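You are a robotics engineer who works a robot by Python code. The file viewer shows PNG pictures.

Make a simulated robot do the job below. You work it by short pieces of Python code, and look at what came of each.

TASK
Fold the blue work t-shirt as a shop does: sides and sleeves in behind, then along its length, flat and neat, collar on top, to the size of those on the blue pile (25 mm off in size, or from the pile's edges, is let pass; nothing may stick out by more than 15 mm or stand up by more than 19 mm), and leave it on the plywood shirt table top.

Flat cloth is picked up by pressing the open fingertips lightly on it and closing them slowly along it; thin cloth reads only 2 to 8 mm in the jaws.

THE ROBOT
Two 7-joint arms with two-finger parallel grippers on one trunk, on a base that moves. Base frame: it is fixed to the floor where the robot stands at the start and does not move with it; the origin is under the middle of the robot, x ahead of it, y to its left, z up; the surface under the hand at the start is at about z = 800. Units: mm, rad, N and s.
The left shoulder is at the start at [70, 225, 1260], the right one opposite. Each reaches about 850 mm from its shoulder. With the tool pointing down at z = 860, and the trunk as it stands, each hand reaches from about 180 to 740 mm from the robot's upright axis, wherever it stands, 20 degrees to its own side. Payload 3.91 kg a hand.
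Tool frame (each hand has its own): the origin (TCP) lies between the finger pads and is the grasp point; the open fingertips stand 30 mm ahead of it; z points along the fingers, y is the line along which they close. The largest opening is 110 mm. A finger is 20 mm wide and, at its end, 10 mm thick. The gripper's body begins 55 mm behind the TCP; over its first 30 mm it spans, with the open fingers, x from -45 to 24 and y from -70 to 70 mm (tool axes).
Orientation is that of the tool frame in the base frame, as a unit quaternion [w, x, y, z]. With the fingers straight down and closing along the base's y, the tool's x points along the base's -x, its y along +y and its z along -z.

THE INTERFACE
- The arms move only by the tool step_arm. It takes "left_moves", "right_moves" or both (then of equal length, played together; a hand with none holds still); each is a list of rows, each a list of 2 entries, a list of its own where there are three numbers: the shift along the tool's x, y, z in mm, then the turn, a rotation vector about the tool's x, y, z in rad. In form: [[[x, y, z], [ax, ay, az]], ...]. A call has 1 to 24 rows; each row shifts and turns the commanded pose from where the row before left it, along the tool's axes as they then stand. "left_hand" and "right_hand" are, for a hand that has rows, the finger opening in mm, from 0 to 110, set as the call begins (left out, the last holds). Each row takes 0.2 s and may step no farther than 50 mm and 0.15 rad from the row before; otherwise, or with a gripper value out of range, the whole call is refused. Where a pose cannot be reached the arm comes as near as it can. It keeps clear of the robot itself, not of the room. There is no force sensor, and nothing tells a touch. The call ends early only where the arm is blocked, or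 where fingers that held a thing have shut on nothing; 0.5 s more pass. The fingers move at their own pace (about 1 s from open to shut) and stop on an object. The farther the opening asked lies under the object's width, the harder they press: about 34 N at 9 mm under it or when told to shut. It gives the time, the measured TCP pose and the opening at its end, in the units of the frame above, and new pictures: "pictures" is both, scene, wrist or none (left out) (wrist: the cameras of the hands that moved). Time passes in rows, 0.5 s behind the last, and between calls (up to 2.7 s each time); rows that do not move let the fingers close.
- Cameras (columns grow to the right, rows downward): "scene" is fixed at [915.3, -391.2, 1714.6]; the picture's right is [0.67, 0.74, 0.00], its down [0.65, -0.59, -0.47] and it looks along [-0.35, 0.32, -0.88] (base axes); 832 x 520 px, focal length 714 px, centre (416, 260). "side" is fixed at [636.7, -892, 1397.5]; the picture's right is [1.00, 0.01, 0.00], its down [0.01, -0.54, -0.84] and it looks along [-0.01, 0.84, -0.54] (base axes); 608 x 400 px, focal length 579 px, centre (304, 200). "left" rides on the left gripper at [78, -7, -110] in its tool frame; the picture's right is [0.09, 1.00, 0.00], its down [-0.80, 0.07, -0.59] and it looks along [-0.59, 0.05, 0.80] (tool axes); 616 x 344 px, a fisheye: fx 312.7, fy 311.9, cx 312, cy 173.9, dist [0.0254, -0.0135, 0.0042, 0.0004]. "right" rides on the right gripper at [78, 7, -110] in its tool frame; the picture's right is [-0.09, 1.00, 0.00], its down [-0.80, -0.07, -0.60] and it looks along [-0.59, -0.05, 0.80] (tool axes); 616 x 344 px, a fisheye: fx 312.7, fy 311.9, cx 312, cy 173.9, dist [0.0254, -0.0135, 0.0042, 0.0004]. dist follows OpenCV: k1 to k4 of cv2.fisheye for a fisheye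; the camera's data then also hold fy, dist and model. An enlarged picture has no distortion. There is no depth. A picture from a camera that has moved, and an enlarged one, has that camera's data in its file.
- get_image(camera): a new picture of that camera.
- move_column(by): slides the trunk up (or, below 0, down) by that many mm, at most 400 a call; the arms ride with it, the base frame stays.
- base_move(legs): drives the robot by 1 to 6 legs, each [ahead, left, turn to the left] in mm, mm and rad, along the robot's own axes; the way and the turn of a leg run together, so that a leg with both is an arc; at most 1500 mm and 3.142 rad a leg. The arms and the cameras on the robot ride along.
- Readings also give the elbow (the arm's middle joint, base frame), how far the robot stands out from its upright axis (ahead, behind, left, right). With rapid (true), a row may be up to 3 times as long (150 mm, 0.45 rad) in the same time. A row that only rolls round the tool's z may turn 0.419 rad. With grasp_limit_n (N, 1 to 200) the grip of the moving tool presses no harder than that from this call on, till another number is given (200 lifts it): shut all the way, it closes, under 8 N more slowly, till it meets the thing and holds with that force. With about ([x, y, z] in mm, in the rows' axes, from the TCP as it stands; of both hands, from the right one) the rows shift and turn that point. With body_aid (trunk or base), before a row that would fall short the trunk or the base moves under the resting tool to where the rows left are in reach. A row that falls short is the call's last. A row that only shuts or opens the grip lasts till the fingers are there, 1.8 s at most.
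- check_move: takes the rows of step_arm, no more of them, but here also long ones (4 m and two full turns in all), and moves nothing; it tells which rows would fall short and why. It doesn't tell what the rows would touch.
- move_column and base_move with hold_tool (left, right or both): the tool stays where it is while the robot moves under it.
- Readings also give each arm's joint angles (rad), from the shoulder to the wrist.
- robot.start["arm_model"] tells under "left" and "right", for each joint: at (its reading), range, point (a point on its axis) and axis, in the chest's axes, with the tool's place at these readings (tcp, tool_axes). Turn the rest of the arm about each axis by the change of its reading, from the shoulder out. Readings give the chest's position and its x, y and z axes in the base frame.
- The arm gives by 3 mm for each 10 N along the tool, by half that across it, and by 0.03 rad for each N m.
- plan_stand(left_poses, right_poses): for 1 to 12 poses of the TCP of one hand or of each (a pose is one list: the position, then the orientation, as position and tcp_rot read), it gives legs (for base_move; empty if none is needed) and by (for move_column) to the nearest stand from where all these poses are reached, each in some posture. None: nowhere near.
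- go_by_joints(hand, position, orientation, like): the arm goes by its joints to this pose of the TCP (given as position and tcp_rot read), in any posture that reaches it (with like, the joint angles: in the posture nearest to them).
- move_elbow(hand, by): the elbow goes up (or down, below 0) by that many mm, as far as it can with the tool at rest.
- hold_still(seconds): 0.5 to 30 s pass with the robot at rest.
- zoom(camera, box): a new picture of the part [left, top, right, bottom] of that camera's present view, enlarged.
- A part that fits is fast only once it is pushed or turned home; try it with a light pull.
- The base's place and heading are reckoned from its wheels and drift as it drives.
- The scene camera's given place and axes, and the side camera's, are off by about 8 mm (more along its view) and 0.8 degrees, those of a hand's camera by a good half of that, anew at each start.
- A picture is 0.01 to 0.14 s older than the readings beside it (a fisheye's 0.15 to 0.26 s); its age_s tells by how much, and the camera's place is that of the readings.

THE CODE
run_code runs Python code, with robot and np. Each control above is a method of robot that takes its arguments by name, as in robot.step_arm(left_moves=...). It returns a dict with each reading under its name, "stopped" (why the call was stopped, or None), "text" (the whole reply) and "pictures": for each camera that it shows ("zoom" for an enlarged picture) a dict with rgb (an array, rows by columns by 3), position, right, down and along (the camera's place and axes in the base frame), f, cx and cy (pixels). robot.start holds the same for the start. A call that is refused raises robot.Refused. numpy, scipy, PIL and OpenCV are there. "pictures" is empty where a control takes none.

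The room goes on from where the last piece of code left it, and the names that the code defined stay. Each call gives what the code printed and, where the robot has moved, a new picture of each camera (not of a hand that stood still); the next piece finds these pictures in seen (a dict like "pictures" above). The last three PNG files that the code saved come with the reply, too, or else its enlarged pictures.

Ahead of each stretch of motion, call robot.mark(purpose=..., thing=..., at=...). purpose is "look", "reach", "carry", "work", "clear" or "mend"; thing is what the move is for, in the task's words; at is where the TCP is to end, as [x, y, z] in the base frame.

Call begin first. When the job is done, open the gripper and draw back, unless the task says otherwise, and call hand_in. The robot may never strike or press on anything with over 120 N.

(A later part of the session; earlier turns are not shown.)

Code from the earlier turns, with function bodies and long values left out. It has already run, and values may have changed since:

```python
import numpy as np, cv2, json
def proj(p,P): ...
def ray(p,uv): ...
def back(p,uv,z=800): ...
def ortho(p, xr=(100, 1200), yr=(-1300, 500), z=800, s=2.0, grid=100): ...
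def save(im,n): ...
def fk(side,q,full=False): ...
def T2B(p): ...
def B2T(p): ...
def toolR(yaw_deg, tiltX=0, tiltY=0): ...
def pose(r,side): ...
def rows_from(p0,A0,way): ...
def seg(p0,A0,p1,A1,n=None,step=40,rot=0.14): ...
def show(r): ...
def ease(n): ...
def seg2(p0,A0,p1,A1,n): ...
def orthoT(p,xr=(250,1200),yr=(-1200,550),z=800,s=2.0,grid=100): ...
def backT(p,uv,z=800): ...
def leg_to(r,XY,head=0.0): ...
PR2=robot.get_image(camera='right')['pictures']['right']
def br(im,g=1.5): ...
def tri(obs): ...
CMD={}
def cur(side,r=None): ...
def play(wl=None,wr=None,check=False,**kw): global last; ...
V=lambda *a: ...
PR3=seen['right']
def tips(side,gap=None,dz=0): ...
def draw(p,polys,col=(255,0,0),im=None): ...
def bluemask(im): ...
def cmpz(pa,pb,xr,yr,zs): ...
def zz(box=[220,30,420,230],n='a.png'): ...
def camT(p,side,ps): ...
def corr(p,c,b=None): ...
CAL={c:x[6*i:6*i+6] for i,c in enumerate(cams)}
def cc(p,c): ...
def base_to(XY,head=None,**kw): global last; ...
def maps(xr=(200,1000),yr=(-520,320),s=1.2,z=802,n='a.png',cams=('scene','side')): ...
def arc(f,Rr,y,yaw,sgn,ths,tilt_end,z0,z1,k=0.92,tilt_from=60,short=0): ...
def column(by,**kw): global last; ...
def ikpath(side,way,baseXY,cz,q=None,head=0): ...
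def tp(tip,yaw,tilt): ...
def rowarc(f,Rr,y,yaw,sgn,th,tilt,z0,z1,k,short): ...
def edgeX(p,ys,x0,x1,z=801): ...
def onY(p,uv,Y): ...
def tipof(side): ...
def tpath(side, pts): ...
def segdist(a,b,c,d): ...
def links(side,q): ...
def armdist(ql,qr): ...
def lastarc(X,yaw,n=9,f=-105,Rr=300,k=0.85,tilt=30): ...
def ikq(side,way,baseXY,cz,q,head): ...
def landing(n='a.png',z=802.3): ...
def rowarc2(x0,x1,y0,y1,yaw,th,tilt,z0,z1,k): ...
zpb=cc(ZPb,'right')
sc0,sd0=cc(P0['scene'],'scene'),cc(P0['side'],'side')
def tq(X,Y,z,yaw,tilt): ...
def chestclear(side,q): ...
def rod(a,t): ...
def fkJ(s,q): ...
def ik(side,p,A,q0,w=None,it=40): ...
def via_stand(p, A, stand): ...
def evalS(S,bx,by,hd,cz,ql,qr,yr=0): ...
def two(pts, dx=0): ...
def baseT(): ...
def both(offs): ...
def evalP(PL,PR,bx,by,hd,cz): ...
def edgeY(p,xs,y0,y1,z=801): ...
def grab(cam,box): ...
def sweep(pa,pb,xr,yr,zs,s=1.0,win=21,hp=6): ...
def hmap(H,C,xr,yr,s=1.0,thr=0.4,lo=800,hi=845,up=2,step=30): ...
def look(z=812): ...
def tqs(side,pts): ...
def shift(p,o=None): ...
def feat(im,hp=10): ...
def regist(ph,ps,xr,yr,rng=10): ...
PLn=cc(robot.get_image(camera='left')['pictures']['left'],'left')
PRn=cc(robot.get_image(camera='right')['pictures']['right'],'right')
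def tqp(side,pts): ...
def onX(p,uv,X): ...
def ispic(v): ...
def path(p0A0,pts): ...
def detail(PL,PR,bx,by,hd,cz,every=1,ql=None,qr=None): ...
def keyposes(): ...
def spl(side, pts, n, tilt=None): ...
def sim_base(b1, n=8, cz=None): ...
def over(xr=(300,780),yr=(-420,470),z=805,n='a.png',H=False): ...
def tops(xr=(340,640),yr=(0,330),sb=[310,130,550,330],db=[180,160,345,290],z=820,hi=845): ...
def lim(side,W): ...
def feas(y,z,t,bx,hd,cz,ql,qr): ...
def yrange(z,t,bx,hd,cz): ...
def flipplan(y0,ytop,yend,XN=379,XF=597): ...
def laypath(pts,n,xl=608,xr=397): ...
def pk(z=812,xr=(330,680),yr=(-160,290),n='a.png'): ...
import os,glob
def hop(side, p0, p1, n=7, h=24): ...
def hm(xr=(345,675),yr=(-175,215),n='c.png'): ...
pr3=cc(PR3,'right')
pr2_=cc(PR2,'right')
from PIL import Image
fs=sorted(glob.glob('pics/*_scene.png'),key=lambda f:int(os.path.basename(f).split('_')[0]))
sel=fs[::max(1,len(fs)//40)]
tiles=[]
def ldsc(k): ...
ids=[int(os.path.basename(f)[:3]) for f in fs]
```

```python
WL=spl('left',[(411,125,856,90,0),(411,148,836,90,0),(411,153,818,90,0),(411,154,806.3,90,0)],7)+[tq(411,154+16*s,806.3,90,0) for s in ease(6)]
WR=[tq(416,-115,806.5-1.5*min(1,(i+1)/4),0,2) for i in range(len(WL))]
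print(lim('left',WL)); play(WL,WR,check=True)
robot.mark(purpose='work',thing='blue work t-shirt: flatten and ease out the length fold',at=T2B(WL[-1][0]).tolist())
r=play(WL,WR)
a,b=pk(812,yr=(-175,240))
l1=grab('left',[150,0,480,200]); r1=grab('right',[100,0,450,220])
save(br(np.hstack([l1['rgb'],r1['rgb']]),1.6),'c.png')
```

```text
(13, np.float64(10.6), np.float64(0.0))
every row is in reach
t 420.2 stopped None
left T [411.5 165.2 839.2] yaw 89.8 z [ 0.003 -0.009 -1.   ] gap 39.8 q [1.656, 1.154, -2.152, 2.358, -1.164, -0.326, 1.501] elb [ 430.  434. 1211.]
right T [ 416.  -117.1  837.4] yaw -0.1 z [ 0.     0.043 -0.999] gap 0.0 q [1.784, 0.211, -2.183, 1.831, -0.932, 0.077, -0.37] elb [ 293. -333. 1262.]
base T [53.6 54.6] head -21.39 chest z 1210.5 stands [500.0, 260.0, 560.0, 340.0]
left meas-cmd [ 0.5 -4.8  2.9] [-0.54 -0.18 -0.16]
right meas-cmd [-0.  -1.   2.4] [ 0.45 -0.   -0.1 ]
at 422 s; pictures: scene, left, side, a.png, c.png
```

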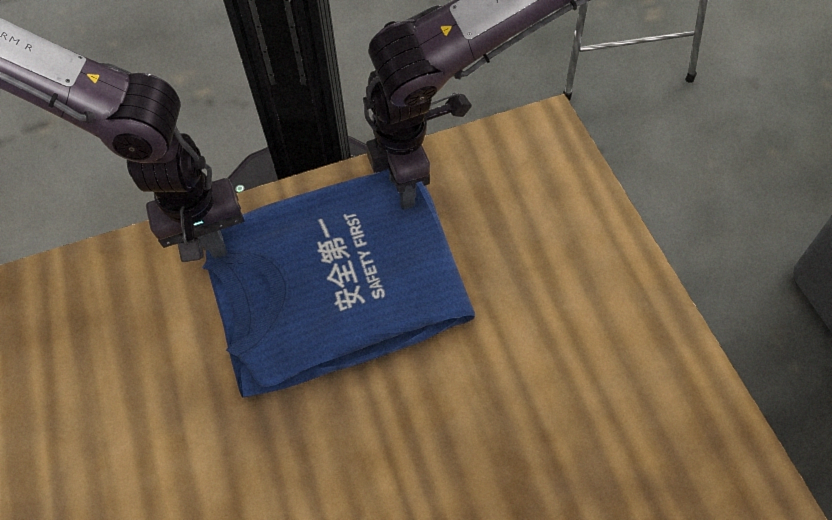

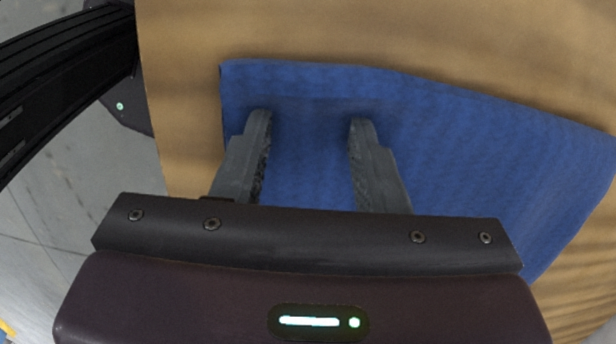

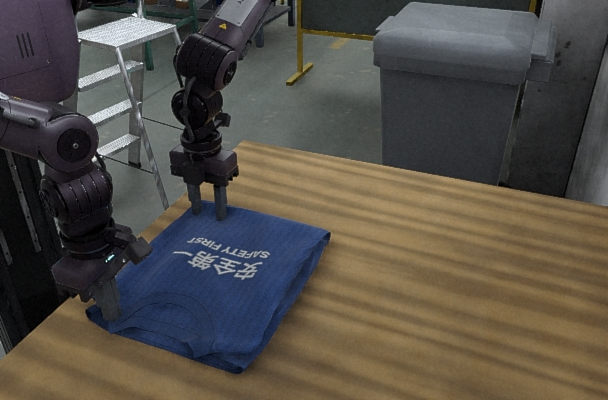

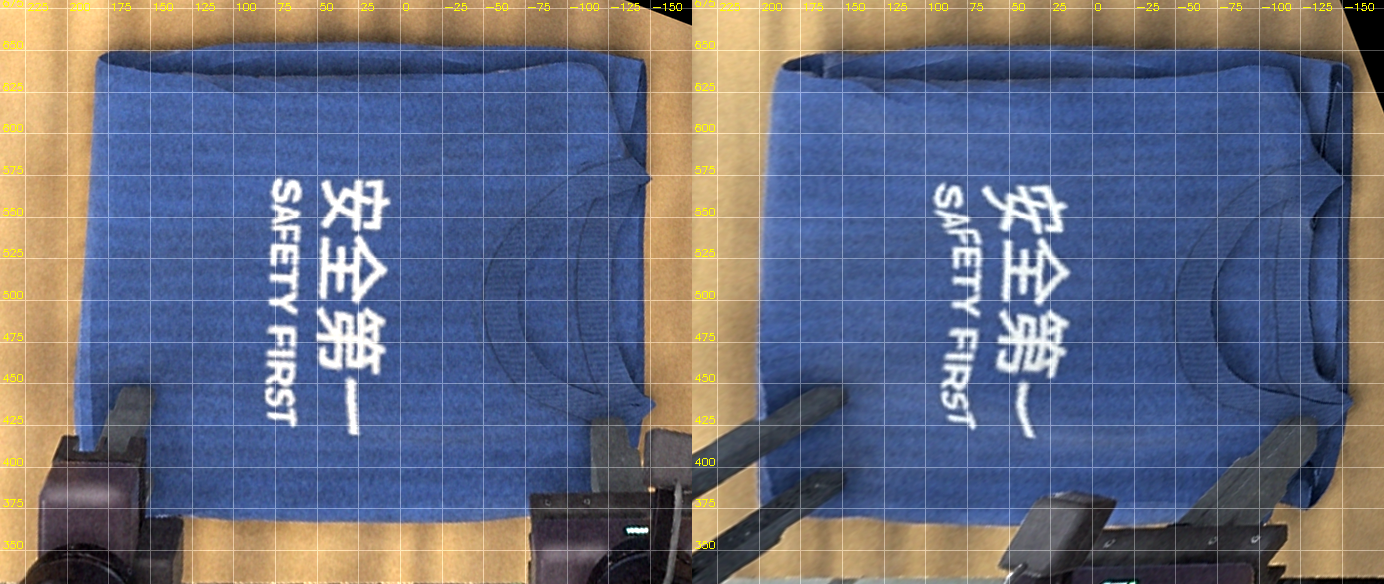

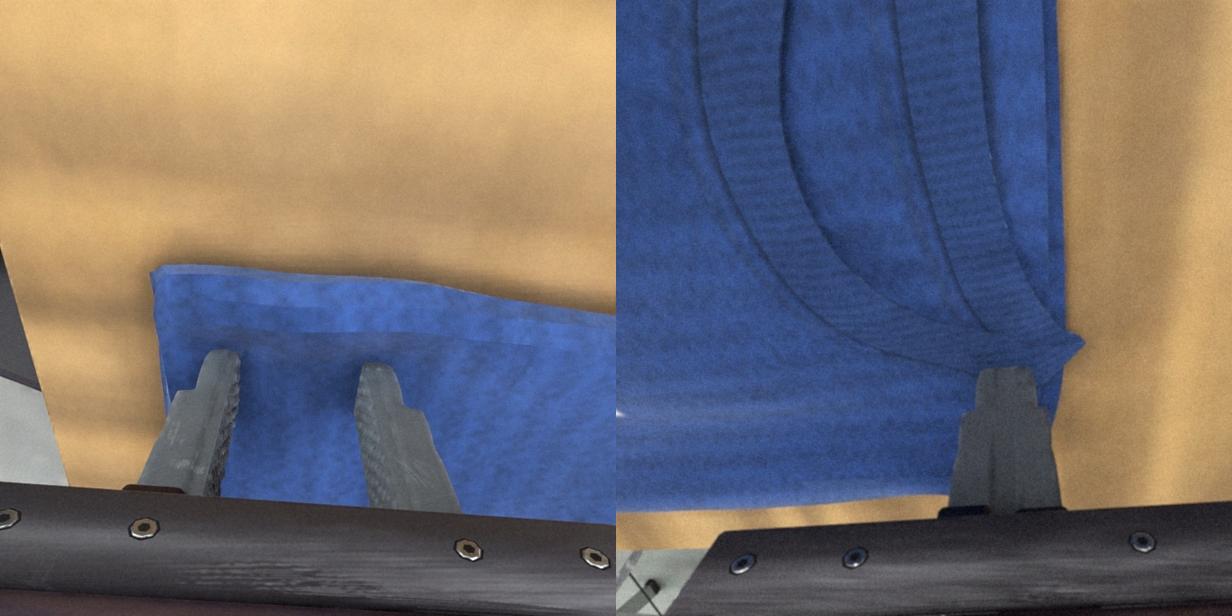

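```python
WL=[tq(411,167,810,90,0)]+hop('left',(411,167,810,90,0),(412,189,806.3,90,0),7,22)+[tq(412,189,806.3,90,0)]
robot.mark(purpose='work',thing='blue work t-shirt: press the length fold flat',at=T2B(WL[-1][0]).tolist())
r=play(WL,None)
WL=spl('left',[(412,189,806.3,90,0),(412,189,832,90,0),(450,180,852,90,0),(570,158,858,90,0),(606,152,852,90,0)],14)
WR=spl('right',[(416,-115,805,0,2),(416,-115,826,0,2),(450,-112,844,0,2),(570,-104,844,0,2),(597,-103,826,0,2),(598,-103,805,0,2)],14)
print(lim('left',WL),lim('right',WR)); play(WL,WR,check=True)
robot.mark(purpose='reach',thing='blue work t-shirt: pin the far shoulder, reach the far part of the fold',at=T2B(WL[-1][0]).tolist())
r=play(WL,WR)
a,b=pk(812,yr=(-175,240))
l1=grab('left',[100,0,480,200])
save(br(orthoT(l1,(480,690),(100,230),818,0.25,10),1.7),'c.png')
```

```text
t 424.6 stopped None
left T [412.7 187.5 839.2] yaw 90.0 z [ 0.003 -0.002 -1.   ] gap 39.8 q [1.672, 1.25, -2.173, 2.372, -1.175, -0.337, 1.419] elb [ 410.  456. 1210.]
right T [ 416.1 -116.6  837.3] yaw -0.2 z [ 0.     0.043 -0.999] gap 0.0 q [1.784, 0.211, -2.183, 1.831, -0.934, 0.077, -0.37] elb [ 293. -333. 1262.]
base T [53.7 54.6] head -21.39 chest z 1210.1 stands [500.0, 260.0, 580.0, 340.0]
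left meas-cmd [ 0.7 -1.5  2.9] [-0.13 -0.19  0.  ]
right meas-cmd [ 0.1 -0.6  2.3] [ 0.45 -0.   -0.21]
(14, np.float64(20.6), np.float64(0.0)) (14, np.float64(21.6), np.float64(0.0))
every row is in reach
t 427.7 stopped None
left T [606.3 150.8 881.9] yaw 90.0 z [-0.002  0.001 -1.   ] gap 40.0 q [1.766, 0.955, -2.039, 1.744, -1.246, 0.056, 1.15] elb [ 465.  386. 1238.]
right T [ 598.6 -104.9  837. ] yaw -0.1 z [ 0.002  0.035 -0.999] gap 0.0 q [1.6, -0.215, -2.192, 0.836, -1.065, 0.449, -0.789] elb [ 337. -215. 1208.]
base T [53.6 54.6] head -21.39 chest z 1210.5 stands [660.0, 260.0, 540.0, 290.0]
left meas-cmd [ 0.3 -1.2 -0.1] [0.06 0.09 0.  ]
right meas-cmd [ 0.6 -0.8  2. ] [ 0.   -0.09 -0.1 ]
at 428 s; pictures: scene, right, left, side, a.png, c.png
```

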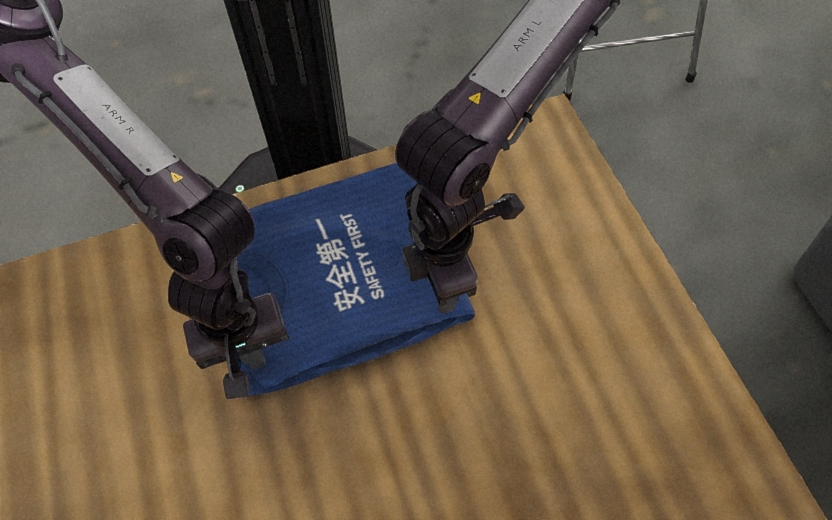

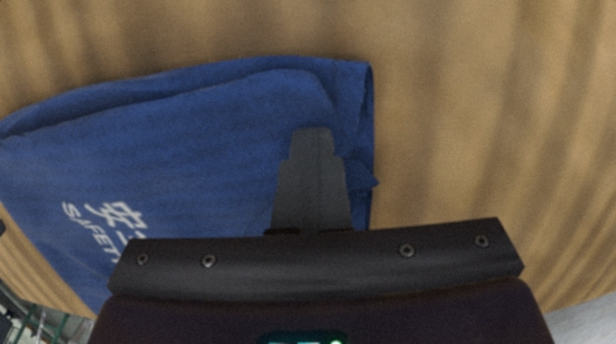

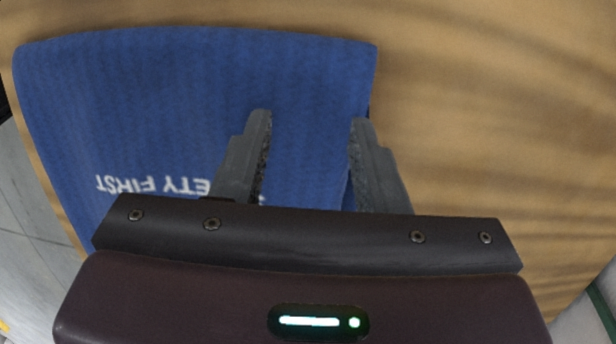

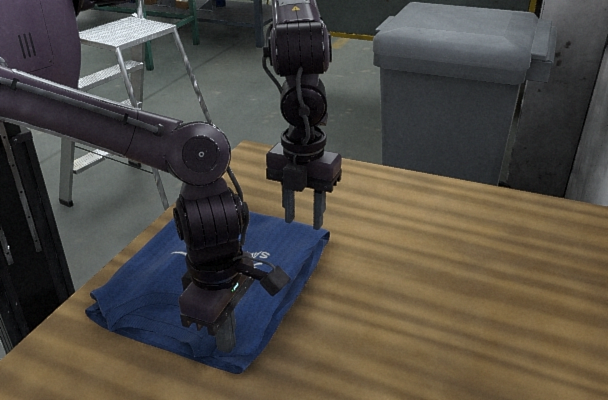

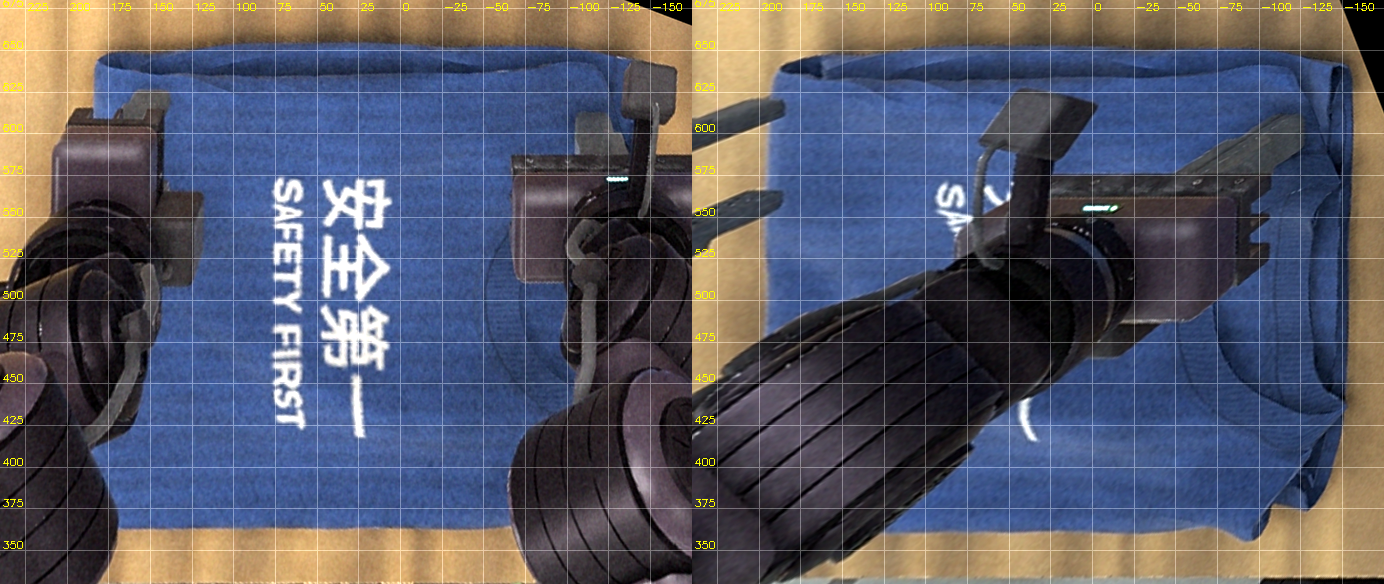

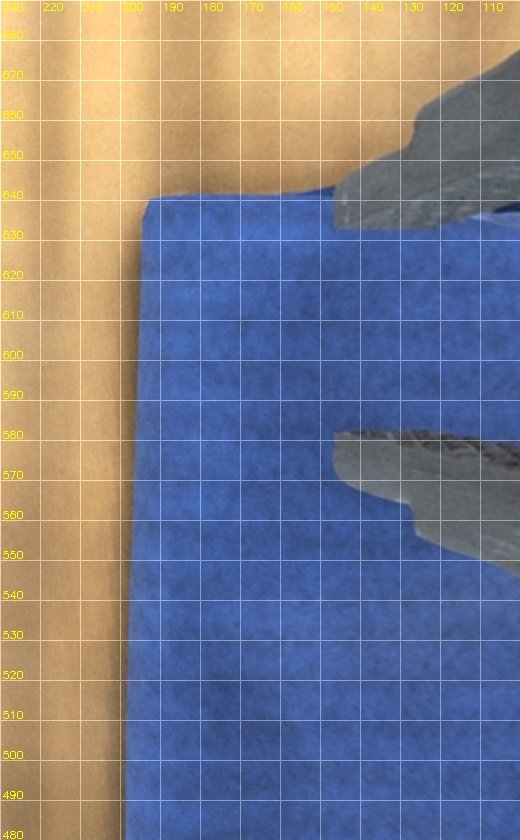

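```python
WL=spl('left',[(606,152,852,90,0),(602,155,830,90,0),(602,157,806.3,90,0)],6)+[tq(602,157+19*s,806.3,90,0) for s in ease(6)]
play(WL,None,check=True)
robot.mark(purpose='work',thing='blue work t-shirt: flatten and ease out the length fold',at=T2B(WL[-1][0]).tolist())
r=play(WL,None)
l1=grab('left',[100,0,480,200]); o1=br(orthoT(l1,(480,690),(130,240),812,0.25,10),1.7)
WL=[tq(602,173,810,90,0)]+hop('left',(602,173,810,90,0),(602,194,806.3,90,0),7,22)+[tq(602,194,806.3,90,0)]
WL+=hop('left',(602,194,806.3,90,0),(506,190,803,90,0),11,36)+[tq(506,190,803,90,0)]
print(lim('left',WL)); play(WL,None,check=True)
robot.mark(purpose='work',thing='blue work t-shirt: press the length fold flat',at=T2B(WL[-1][0]).tolist())
r=play(WL,None)
l1=grab('left',[0,0,600,260]); o2=br(orthoT(l1,(340,690),(100,240),812,0.4167,10),1.7)
save(np.hstack([o1,o2[:840]]),'c.png')
a,b=pk(812,yr=(-175,240))
```

```text
every row is in reach
t 430.4 stopped None
left T [603.  171.4 839.2] yaw 89.8 z [ 0.002 -0.011 -1.   ] gap 39.8 q [1.676, 0.998, -2.063, 1.719, -1.15, -0.002, 1.08] elb [ 459.  396. 1219.]
right T [ 598.5 -104.6  836.9] yaw -0.1 z [ 0.003  0.037 -0.999] gap 0.0 q [1.599, -0.218, -2.194, 0.827, -1.063, 0.452, -0.791] elb [ 338. -214. 1207.]
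base T [53.6 54.6] head -21.39 chest z 1210.3 stands [660.0, 260.0, 540.0, 290.0]
left meas-cmd [ 1.  -4.6  2.9] [-0.64 -0.12 -0.16]
right meas-cmd [ 0.5 -0.5  1.9] [ 0.13 -0.18 -0.1 ]
(21, np.float64(22.7), np.float64(0.0))
every row is in reach
t 434.9 stopped None
left T [505.9 188.6 836.2] yaw 89.9 z [ 0.003  0.001 -1.   ] gap 40.0 q [1.693, 1.176, -2.122, 2.079, -1.159, -0.171, 1.232] elb [ 426.  439. 1217.]
right T [ 598.  -104.7  837. ] yaw -0.1 z [ 0.007  0.036 -0.999] gap 0.0 q [1.597, -0.215, -2.192, 0.833, -1.059, 0.447, -0.789] elb [ 337. -215. 1207.]
base T [53.7 54.7] head -21.39 chest z 1211.1 stands [660.0, 260.0, 570.0, 290.0]
left meas-cmd [-0.1 -1.4  3.2] [ 0.03 -0.16 -0.09]
right meas-cmd [ 0.  -0.6  2. ] [ 0.06 -0.43 -0.11]
at 436 s; pictures: scene, left, side, c.png, a.png
```

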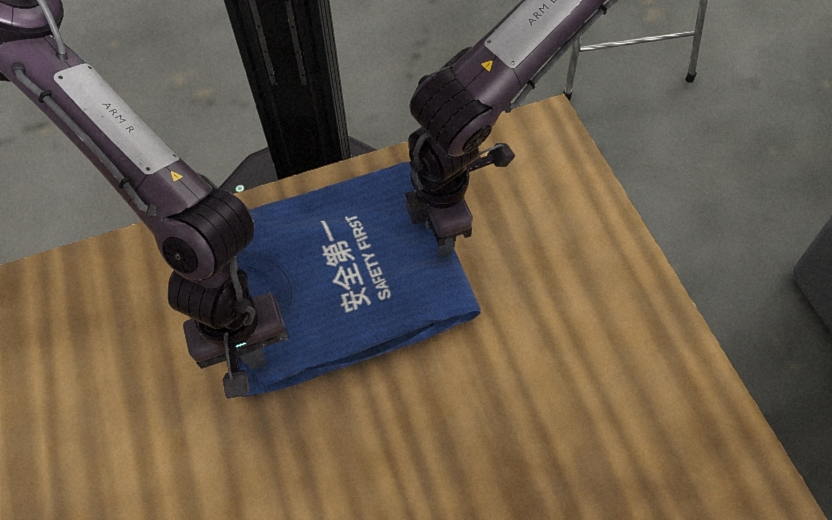

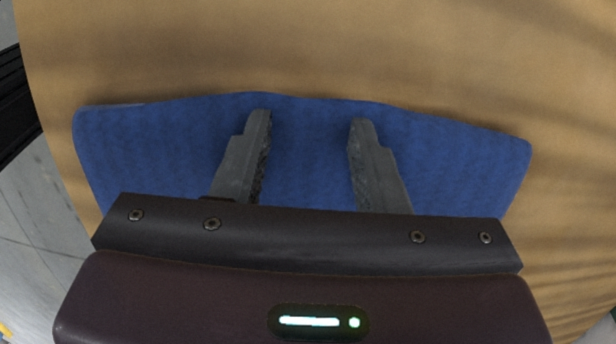

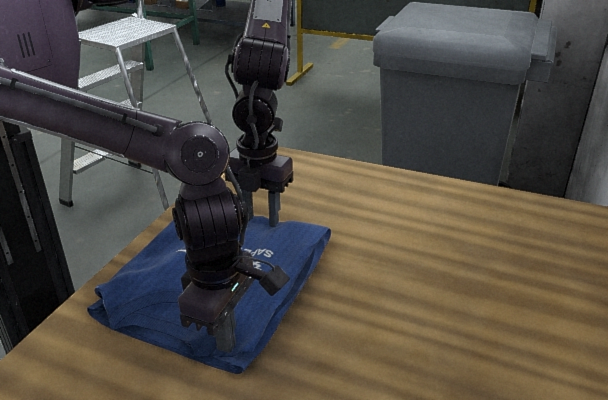

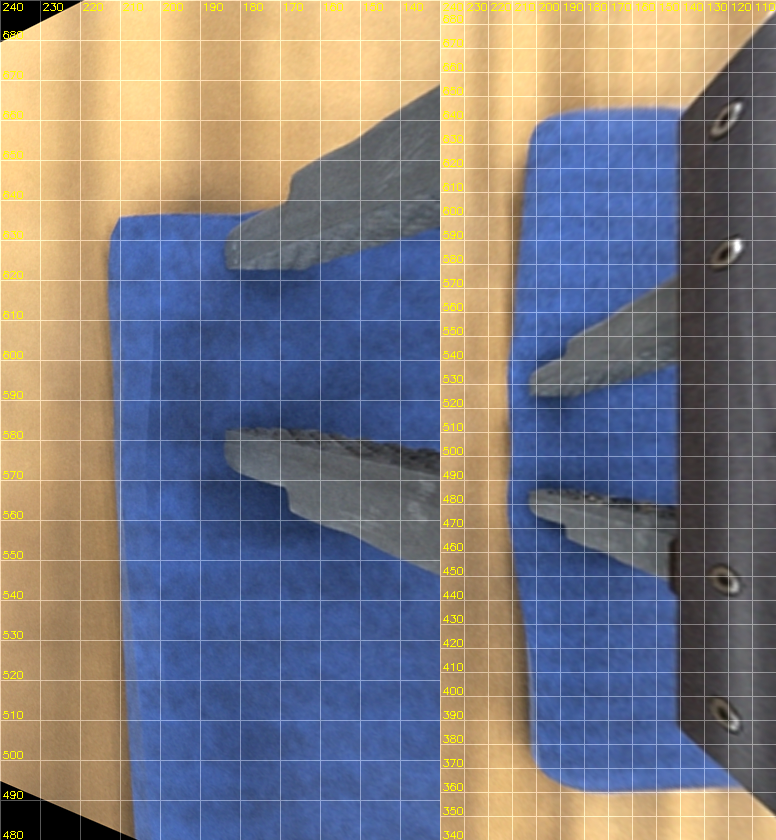

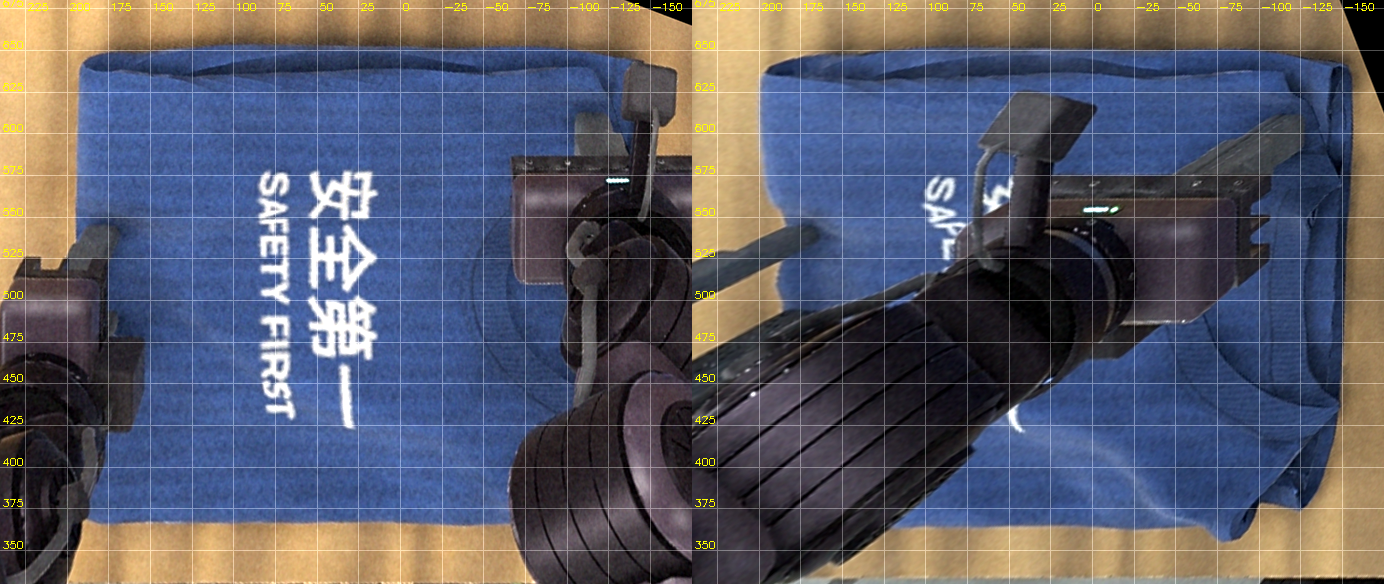

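```python
WL=spl('left',[(506,190,803,90,0),(506,190,835,90,0),(490,196,868,90,0),(440,205,885,90,0)],12)
WR=spl('right',[(598,-103,805,0,2),(598,-103,830,0,2),(560,-102,862,0,1),(430,-95,878,0,0),(385,-90,880,0,0)],12)
print(lim('left',WL),lim('right',WR)); play(WL,WR,check=True)
robot.mark(purpose='reach',thing='blue work t-shirt: near side fold',at=T2B(WR[-1][0]).tolist())
r=play(WL,WR)
a,b,H,C=hm(yr=(-175,225))
q=grab('side',[70,190,345,390]); save(br(cv2.resize(q['rgb'],None,fx=2,fy=2),1.7),'b.png')
r1=grab('right',[20,0,450,240]); save(br(orthoT(r1,(320,480),(-160,230),815,0.3,10),1.8),'a.png')
```

```text
(12, np.float64(13.6), np.float64(0.0)) (12, np.float64(26.8), np.float64(0.009))
every row is in reach
t 439.4 stopped None
left T [440.6 204.  914.8] yaw 90.0 z [ 0.  0. -1.] gap 40.0 q [1.843, 1.388, -1.99, 2.429, -1.433, -0.086, 1.403] elb [ 379.  481. 1221.]
right T [384.9 -91.5 909.3] yaw -0.1 z [-0.     0.002 -1.   ] gap 0.0 q [1.813, 0.262, -1.927, 2.002, -1.208, 0.089, -0.23] elb [ 284. -343. 1274.]
base T [53.6 54.7] head -21.39 chest z 1209.5 stands [460.0, 260.0, 590.0, 350.0]
left meas-cmd [ 0.6 -1.  -0.2] [0. 0. 0.]
right meas-cmd [-0.1 -1.5 -0.7] [ 0.11  0.02 -0.08]
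at 439 s; pictures: scene, right, left, side, c.png, b.png, a.png
```

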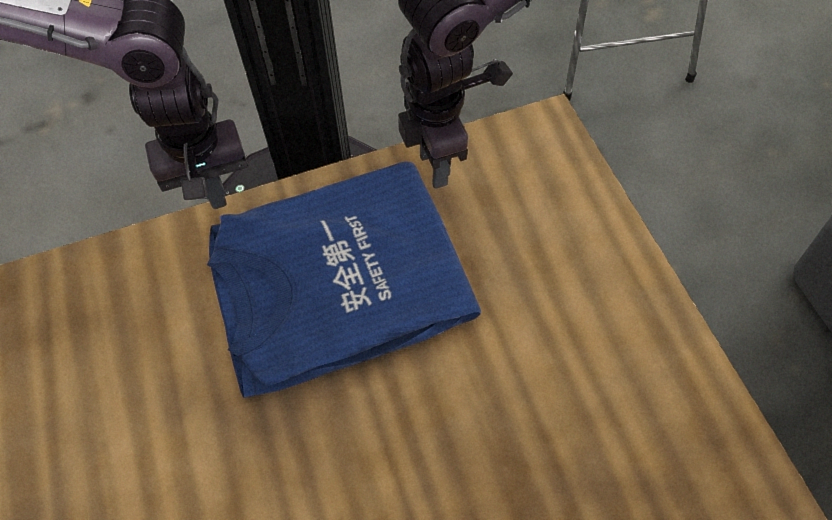

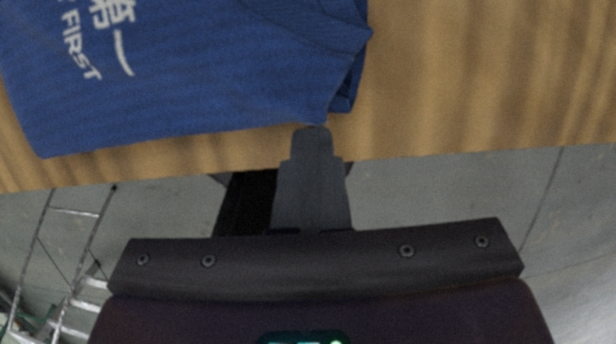

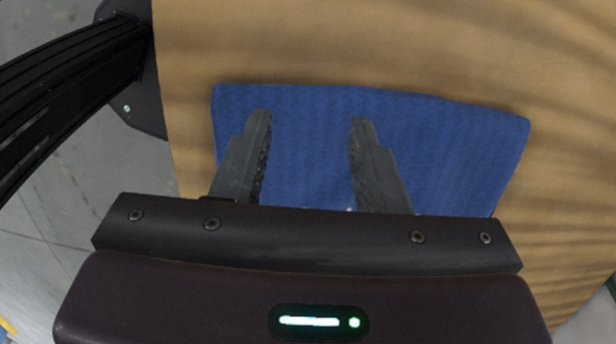

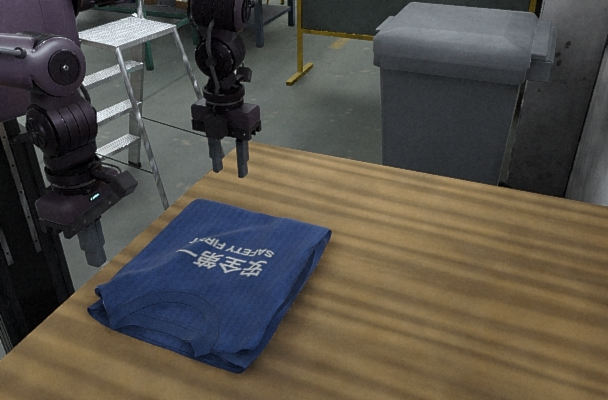

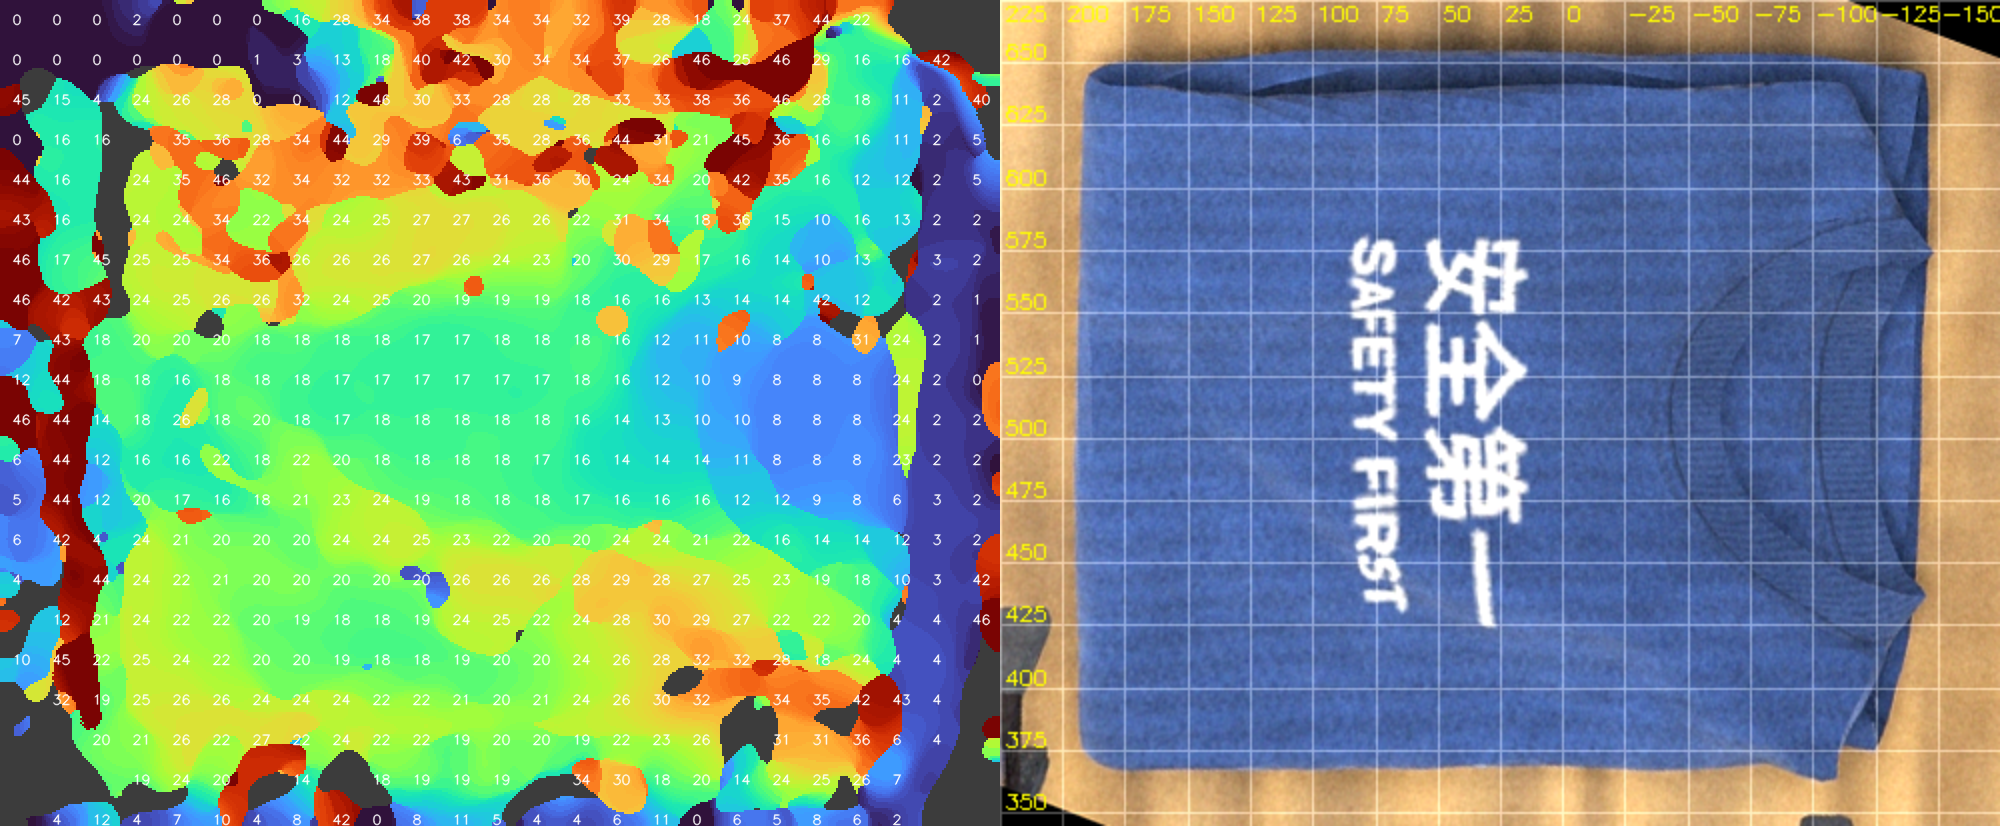

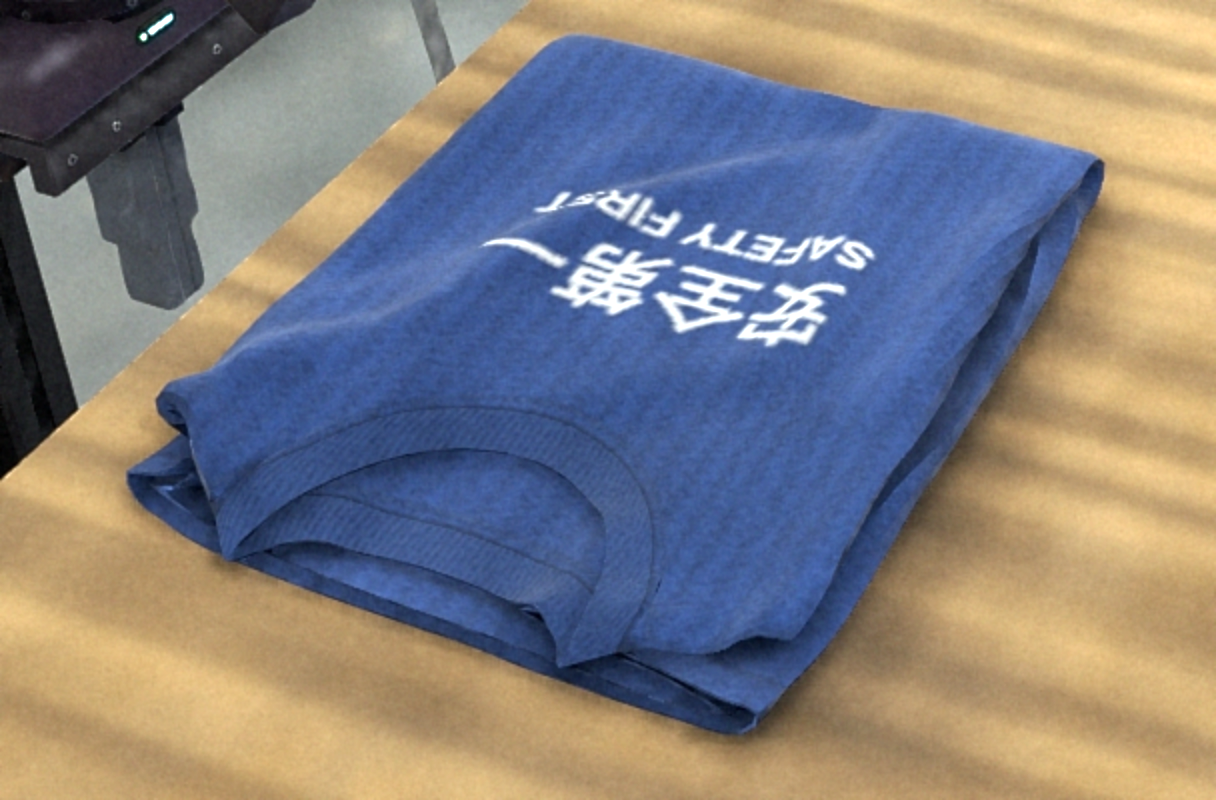

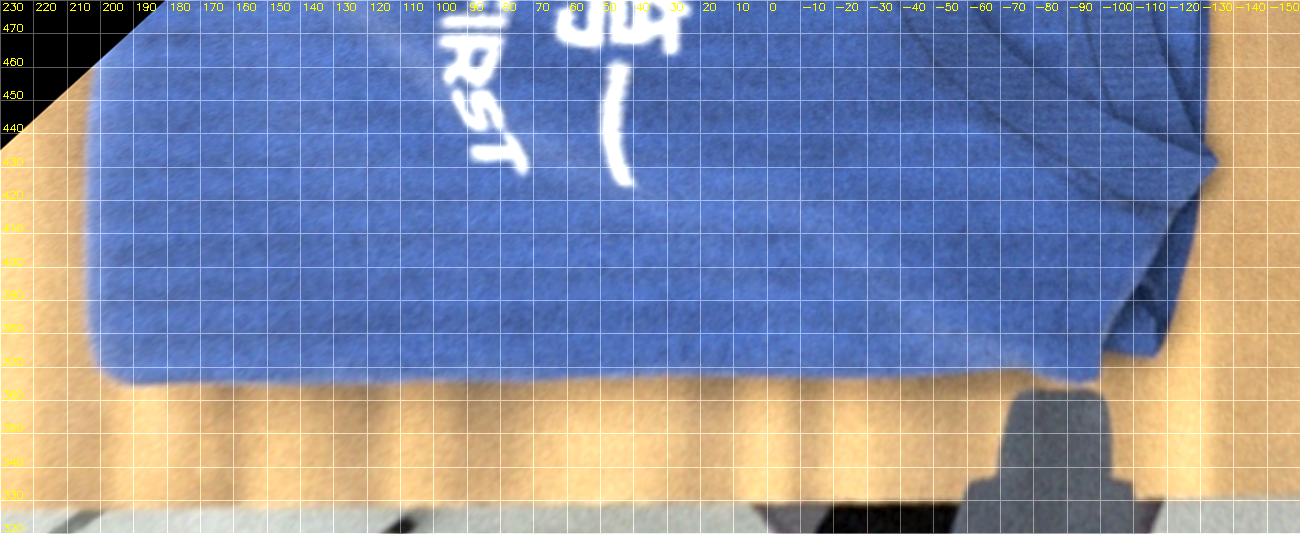

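```python
Lp=[(639,142,806.3,0,0),(639,52,806.3,0,0),(639,-40,806.3,0,0)]
Rp=[(378,112,806.8,0,0),(379,22,806.8,0,0),(381,-68,806.8,0,0)]
WL=spl('left',[(440,205,885,90,0),(540,185,880,45,0),(630,146,858,4,0),(639,142,838,0,0),Lp[0]],18)+[tq(*Lp[0])]
WR=spl('right',[(385,-90,880,0,0),(381,20,876,0,0),(378,103,858,0,0),(378,112,838,0,0),Rp[0]],18)+[tq(*Rp[0])]
WL2=[];WR2=[]
for i in range(2):
    WL2+=hop('left',Lp[i],Lp[i+1],10,40)+[tq(*Lp[i+1])]; WR2+=hop('right',Rp[i],Rp[i+1],10,40)+[tq(*Rp[i+1])]
print(lim('left',WL),lim('right',WR)); play(WL,WR,check=True)
print(evalP(WL+WL2,WR+WR2,53.6,54.6,-21.4,1210))
```

```text
(19, np.float64(18.0), np.float64(0.132)) (19, np.float64(19.3), np.float64(0.0))
right hand would fall short: row 15 (row 15: the arm would meet the robot's body; short by 7.0 mm and 0.0 rad; another posture of the arm reaches the last pose; with body_aid the robot looks for a place from which the rows are in reach)
(0, 0, 156, 146)
at 439 s; pictures: scene, side
```

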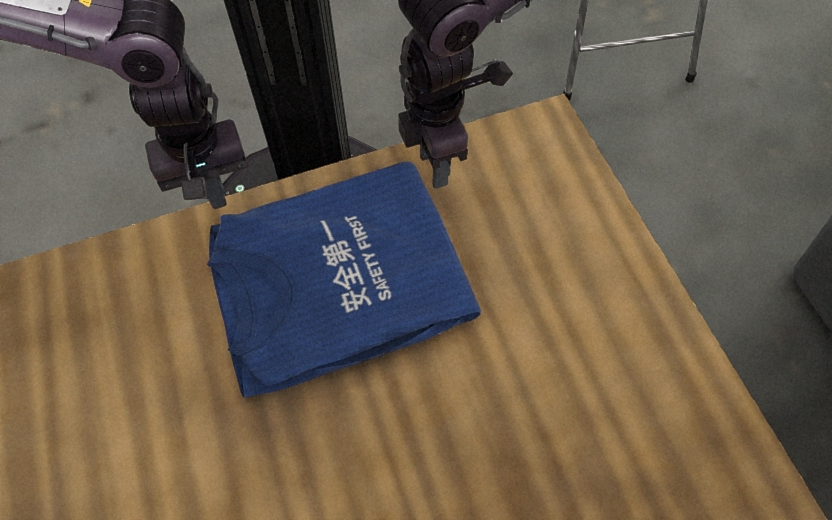

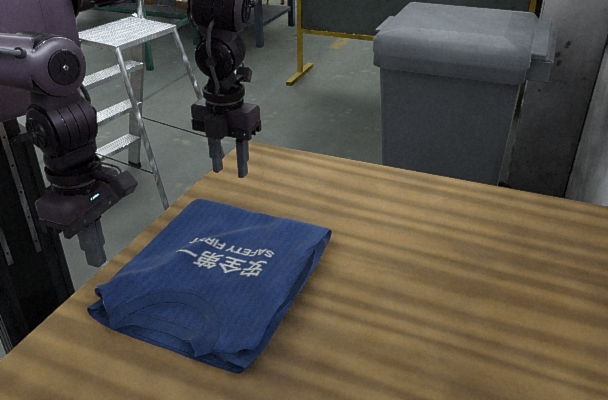

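```python
Lp=[(377,160,806.5,0,0),(378,82,806.5,0,0)]
Rp=[(379,-5,806.8,0,0),(381,-76,806.8,0,0)]
WL=spl('left',[(440,205,885,90,0),(405,182,874,45,0),(380,162,856,3,0),(377,160,836,0,0),Lp[0]],18)+[tq(*Lp[0])]
WR=spl('right',[(385,-90,880,0,0),(381,-45,872,0,0),(379,-9,855,0,0),(379,-5,836,0,0),Rp[0]],18)+[tq(*Rp[0])]
WL2=hop('left',Lp[0],Lp[1],10,40)+[tq(*Lp[1])]; WR2=hop('right',Rp[0],Rp[1],10,44)+[tq(*Rp[1])]
print(lim('left',WL),lim('right',WR)); play(WL,WR,check=True)
play(WL[::2]+WL2,WR[::2]+WR2,check=True)
print(evalP(WL+WL2,WR+WR2,53.6,54.6,-21.4,1210))
```

```text
(19, np.float64(13.2), np.float64(0.161)) (19, np.float64(10.7), np.float64(0.0))
left hand would fall short: row 12 (row 12: joint 4, 5 at its end (1 is at the shoulder); short by 4.0 mm and 0.07 rad; another posture of the arm reaches the last pose; with body_aid the robot looks for a place from which the rows are in reach)
every row is in reach
(4, 0, 152, 151)
at 439 s; pictures: scene, side
```

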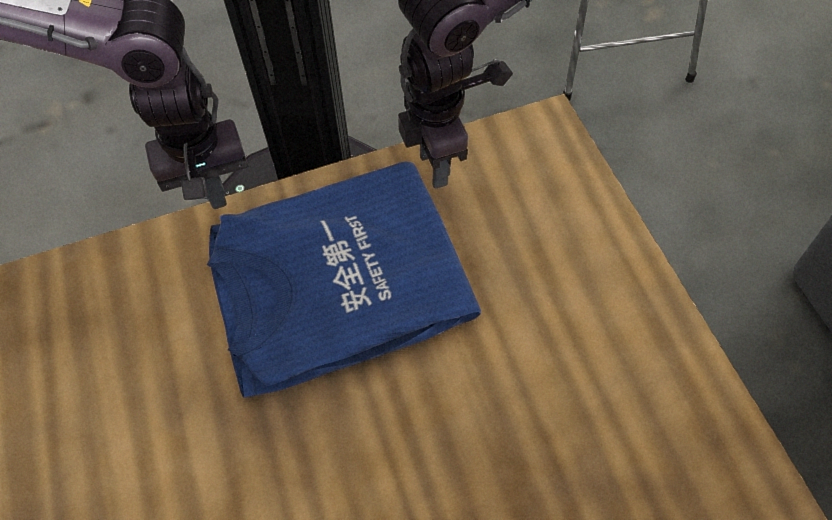

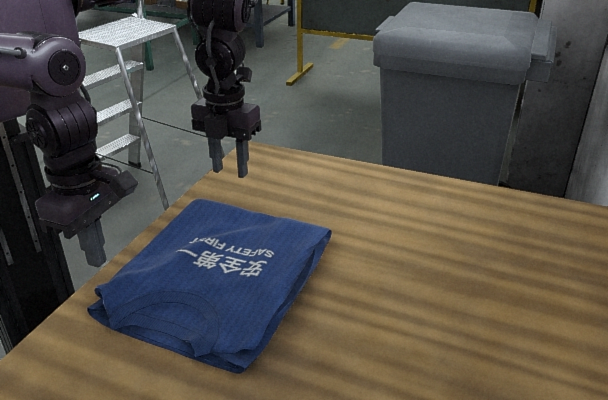

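```python
Lp=[(378,158,806.5,0,0),(378,82,806.5,0,0)]
WL=spl('left',[(440,205,885,90,0),(428,184,866,47,0),(398,162,844,4,0),(379,158,829,0,0),Lp[0]],21)+[tq(*Lp[0])]
WR=spl('right',[(385,-90,880,0,0),(381,-45,872,0,0),(379,-9,855,0,0),(379,-5,836,0,0),Rp[0]],21)+[tq(*Rp[0])]
WL2=hop('left',Lp[0],Lp[1],10,30)+[tq(*Lp[1])]; WR2=hop('right',Rp[0],Rp[1],10,42)+[tq(*Rp[1])]
print(lim('left',WL),lim('right',WR))
a_={'left_moves':rows_from(*CMD['left'],WL),'right_moves':rows_from(*CMD['right'],WR)}
t=robot.check_move(**a_)['text']; print(t)
if 'every row' in t:
    robot.mark(purpose='work',thing='blue work t-shirt: pat the near side fold flat',at=T2B(WL[-1][0]).tolist())
    r=play(WL,WR,left_hand=35,right_hand=35)
    t=robot.check_move(left_moves=rows_from(*CMD['left'],WL2),right_moves=rows_from(*CMD['right'],WR2))['text']; print(t)
    if 'every row' in t:
        robot.mark(purpose='work',thing='blue work t-shirt: pat the near side fold flat',at=T2B(WL2[-1][0]).tolist())
        r=play(WL2,WR2)
q=grab('side',[70,190,345,390]); save(br(cv2.resize(q['rgb'],None,fx=2,fy=2),1.7),'b.png')
```

```text
(22, np.float64(11.1), np.float64(0.126)) (22, np.float64(9.2), np.float64(0.0))
every row is in reach
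t 444.0 stopped None
left T [378.8 157.1 838.5] yaw -0.2 z [ 0.004  0.003 -1.   ] gap 35.0 q [1.635, 1.063, -2.173, 2.429, -1.173, -0.386, 0.084] elb [ 447.  413. 1210.]
right T [378.8  -5.7 838.1] yaw -0.2 z [ 0.002  0.002 -1.   ] gap 35.0 q [1.642, -0.049, -1.995, 1.798, -1.134, -0.028, -0.119] elb [ 329. -261. 1224.]
base T [53.7 54.7] head -21.39 chest z 1210.7 stands [430.0, 260.0, 550.0, 280.0]
left meas-cmd [ 0.8 -0.9  2. ] [ 0.16 -0.2  -0.21]
right meas-cmd [-0.2 -0.7  1.3] [ 0.13 -0.09 -0.21]
every row is in reach
t 446.5 stopped None
left T [378.1  80.9 838.3] yaw -0.2 z [ 0.002  0.002 -1.   ] gap 35.0 q [1.607, 0.71, -2.08, 2.306, -1.183, -0.3, 0.333] elb [ 494.  318. 1211.]
right T [380.5 -77.1 838. ] yaw -0.1 z [ 0.002  0.002 -1.   ] gap 35.2 q [1.672, 0.166, -2.046, 1.899, -1.101, -0.052, -0.25] elb [ 304. -321. 1233.]
base T [53.6 54.7] head -21.39 chest z 1211.7 stands [450.0, 260.0, 480.0, 320.0]
left meas-cmd [ 0.1 -1.1  1.8] [ 0.13 -0.09 -0.21]
right meas-cmd [-0.5 -1.1  1.2] [ 0.13 -0.09 -0.08]
at 447 s; pictures: scene, right, left, side, b.png
```

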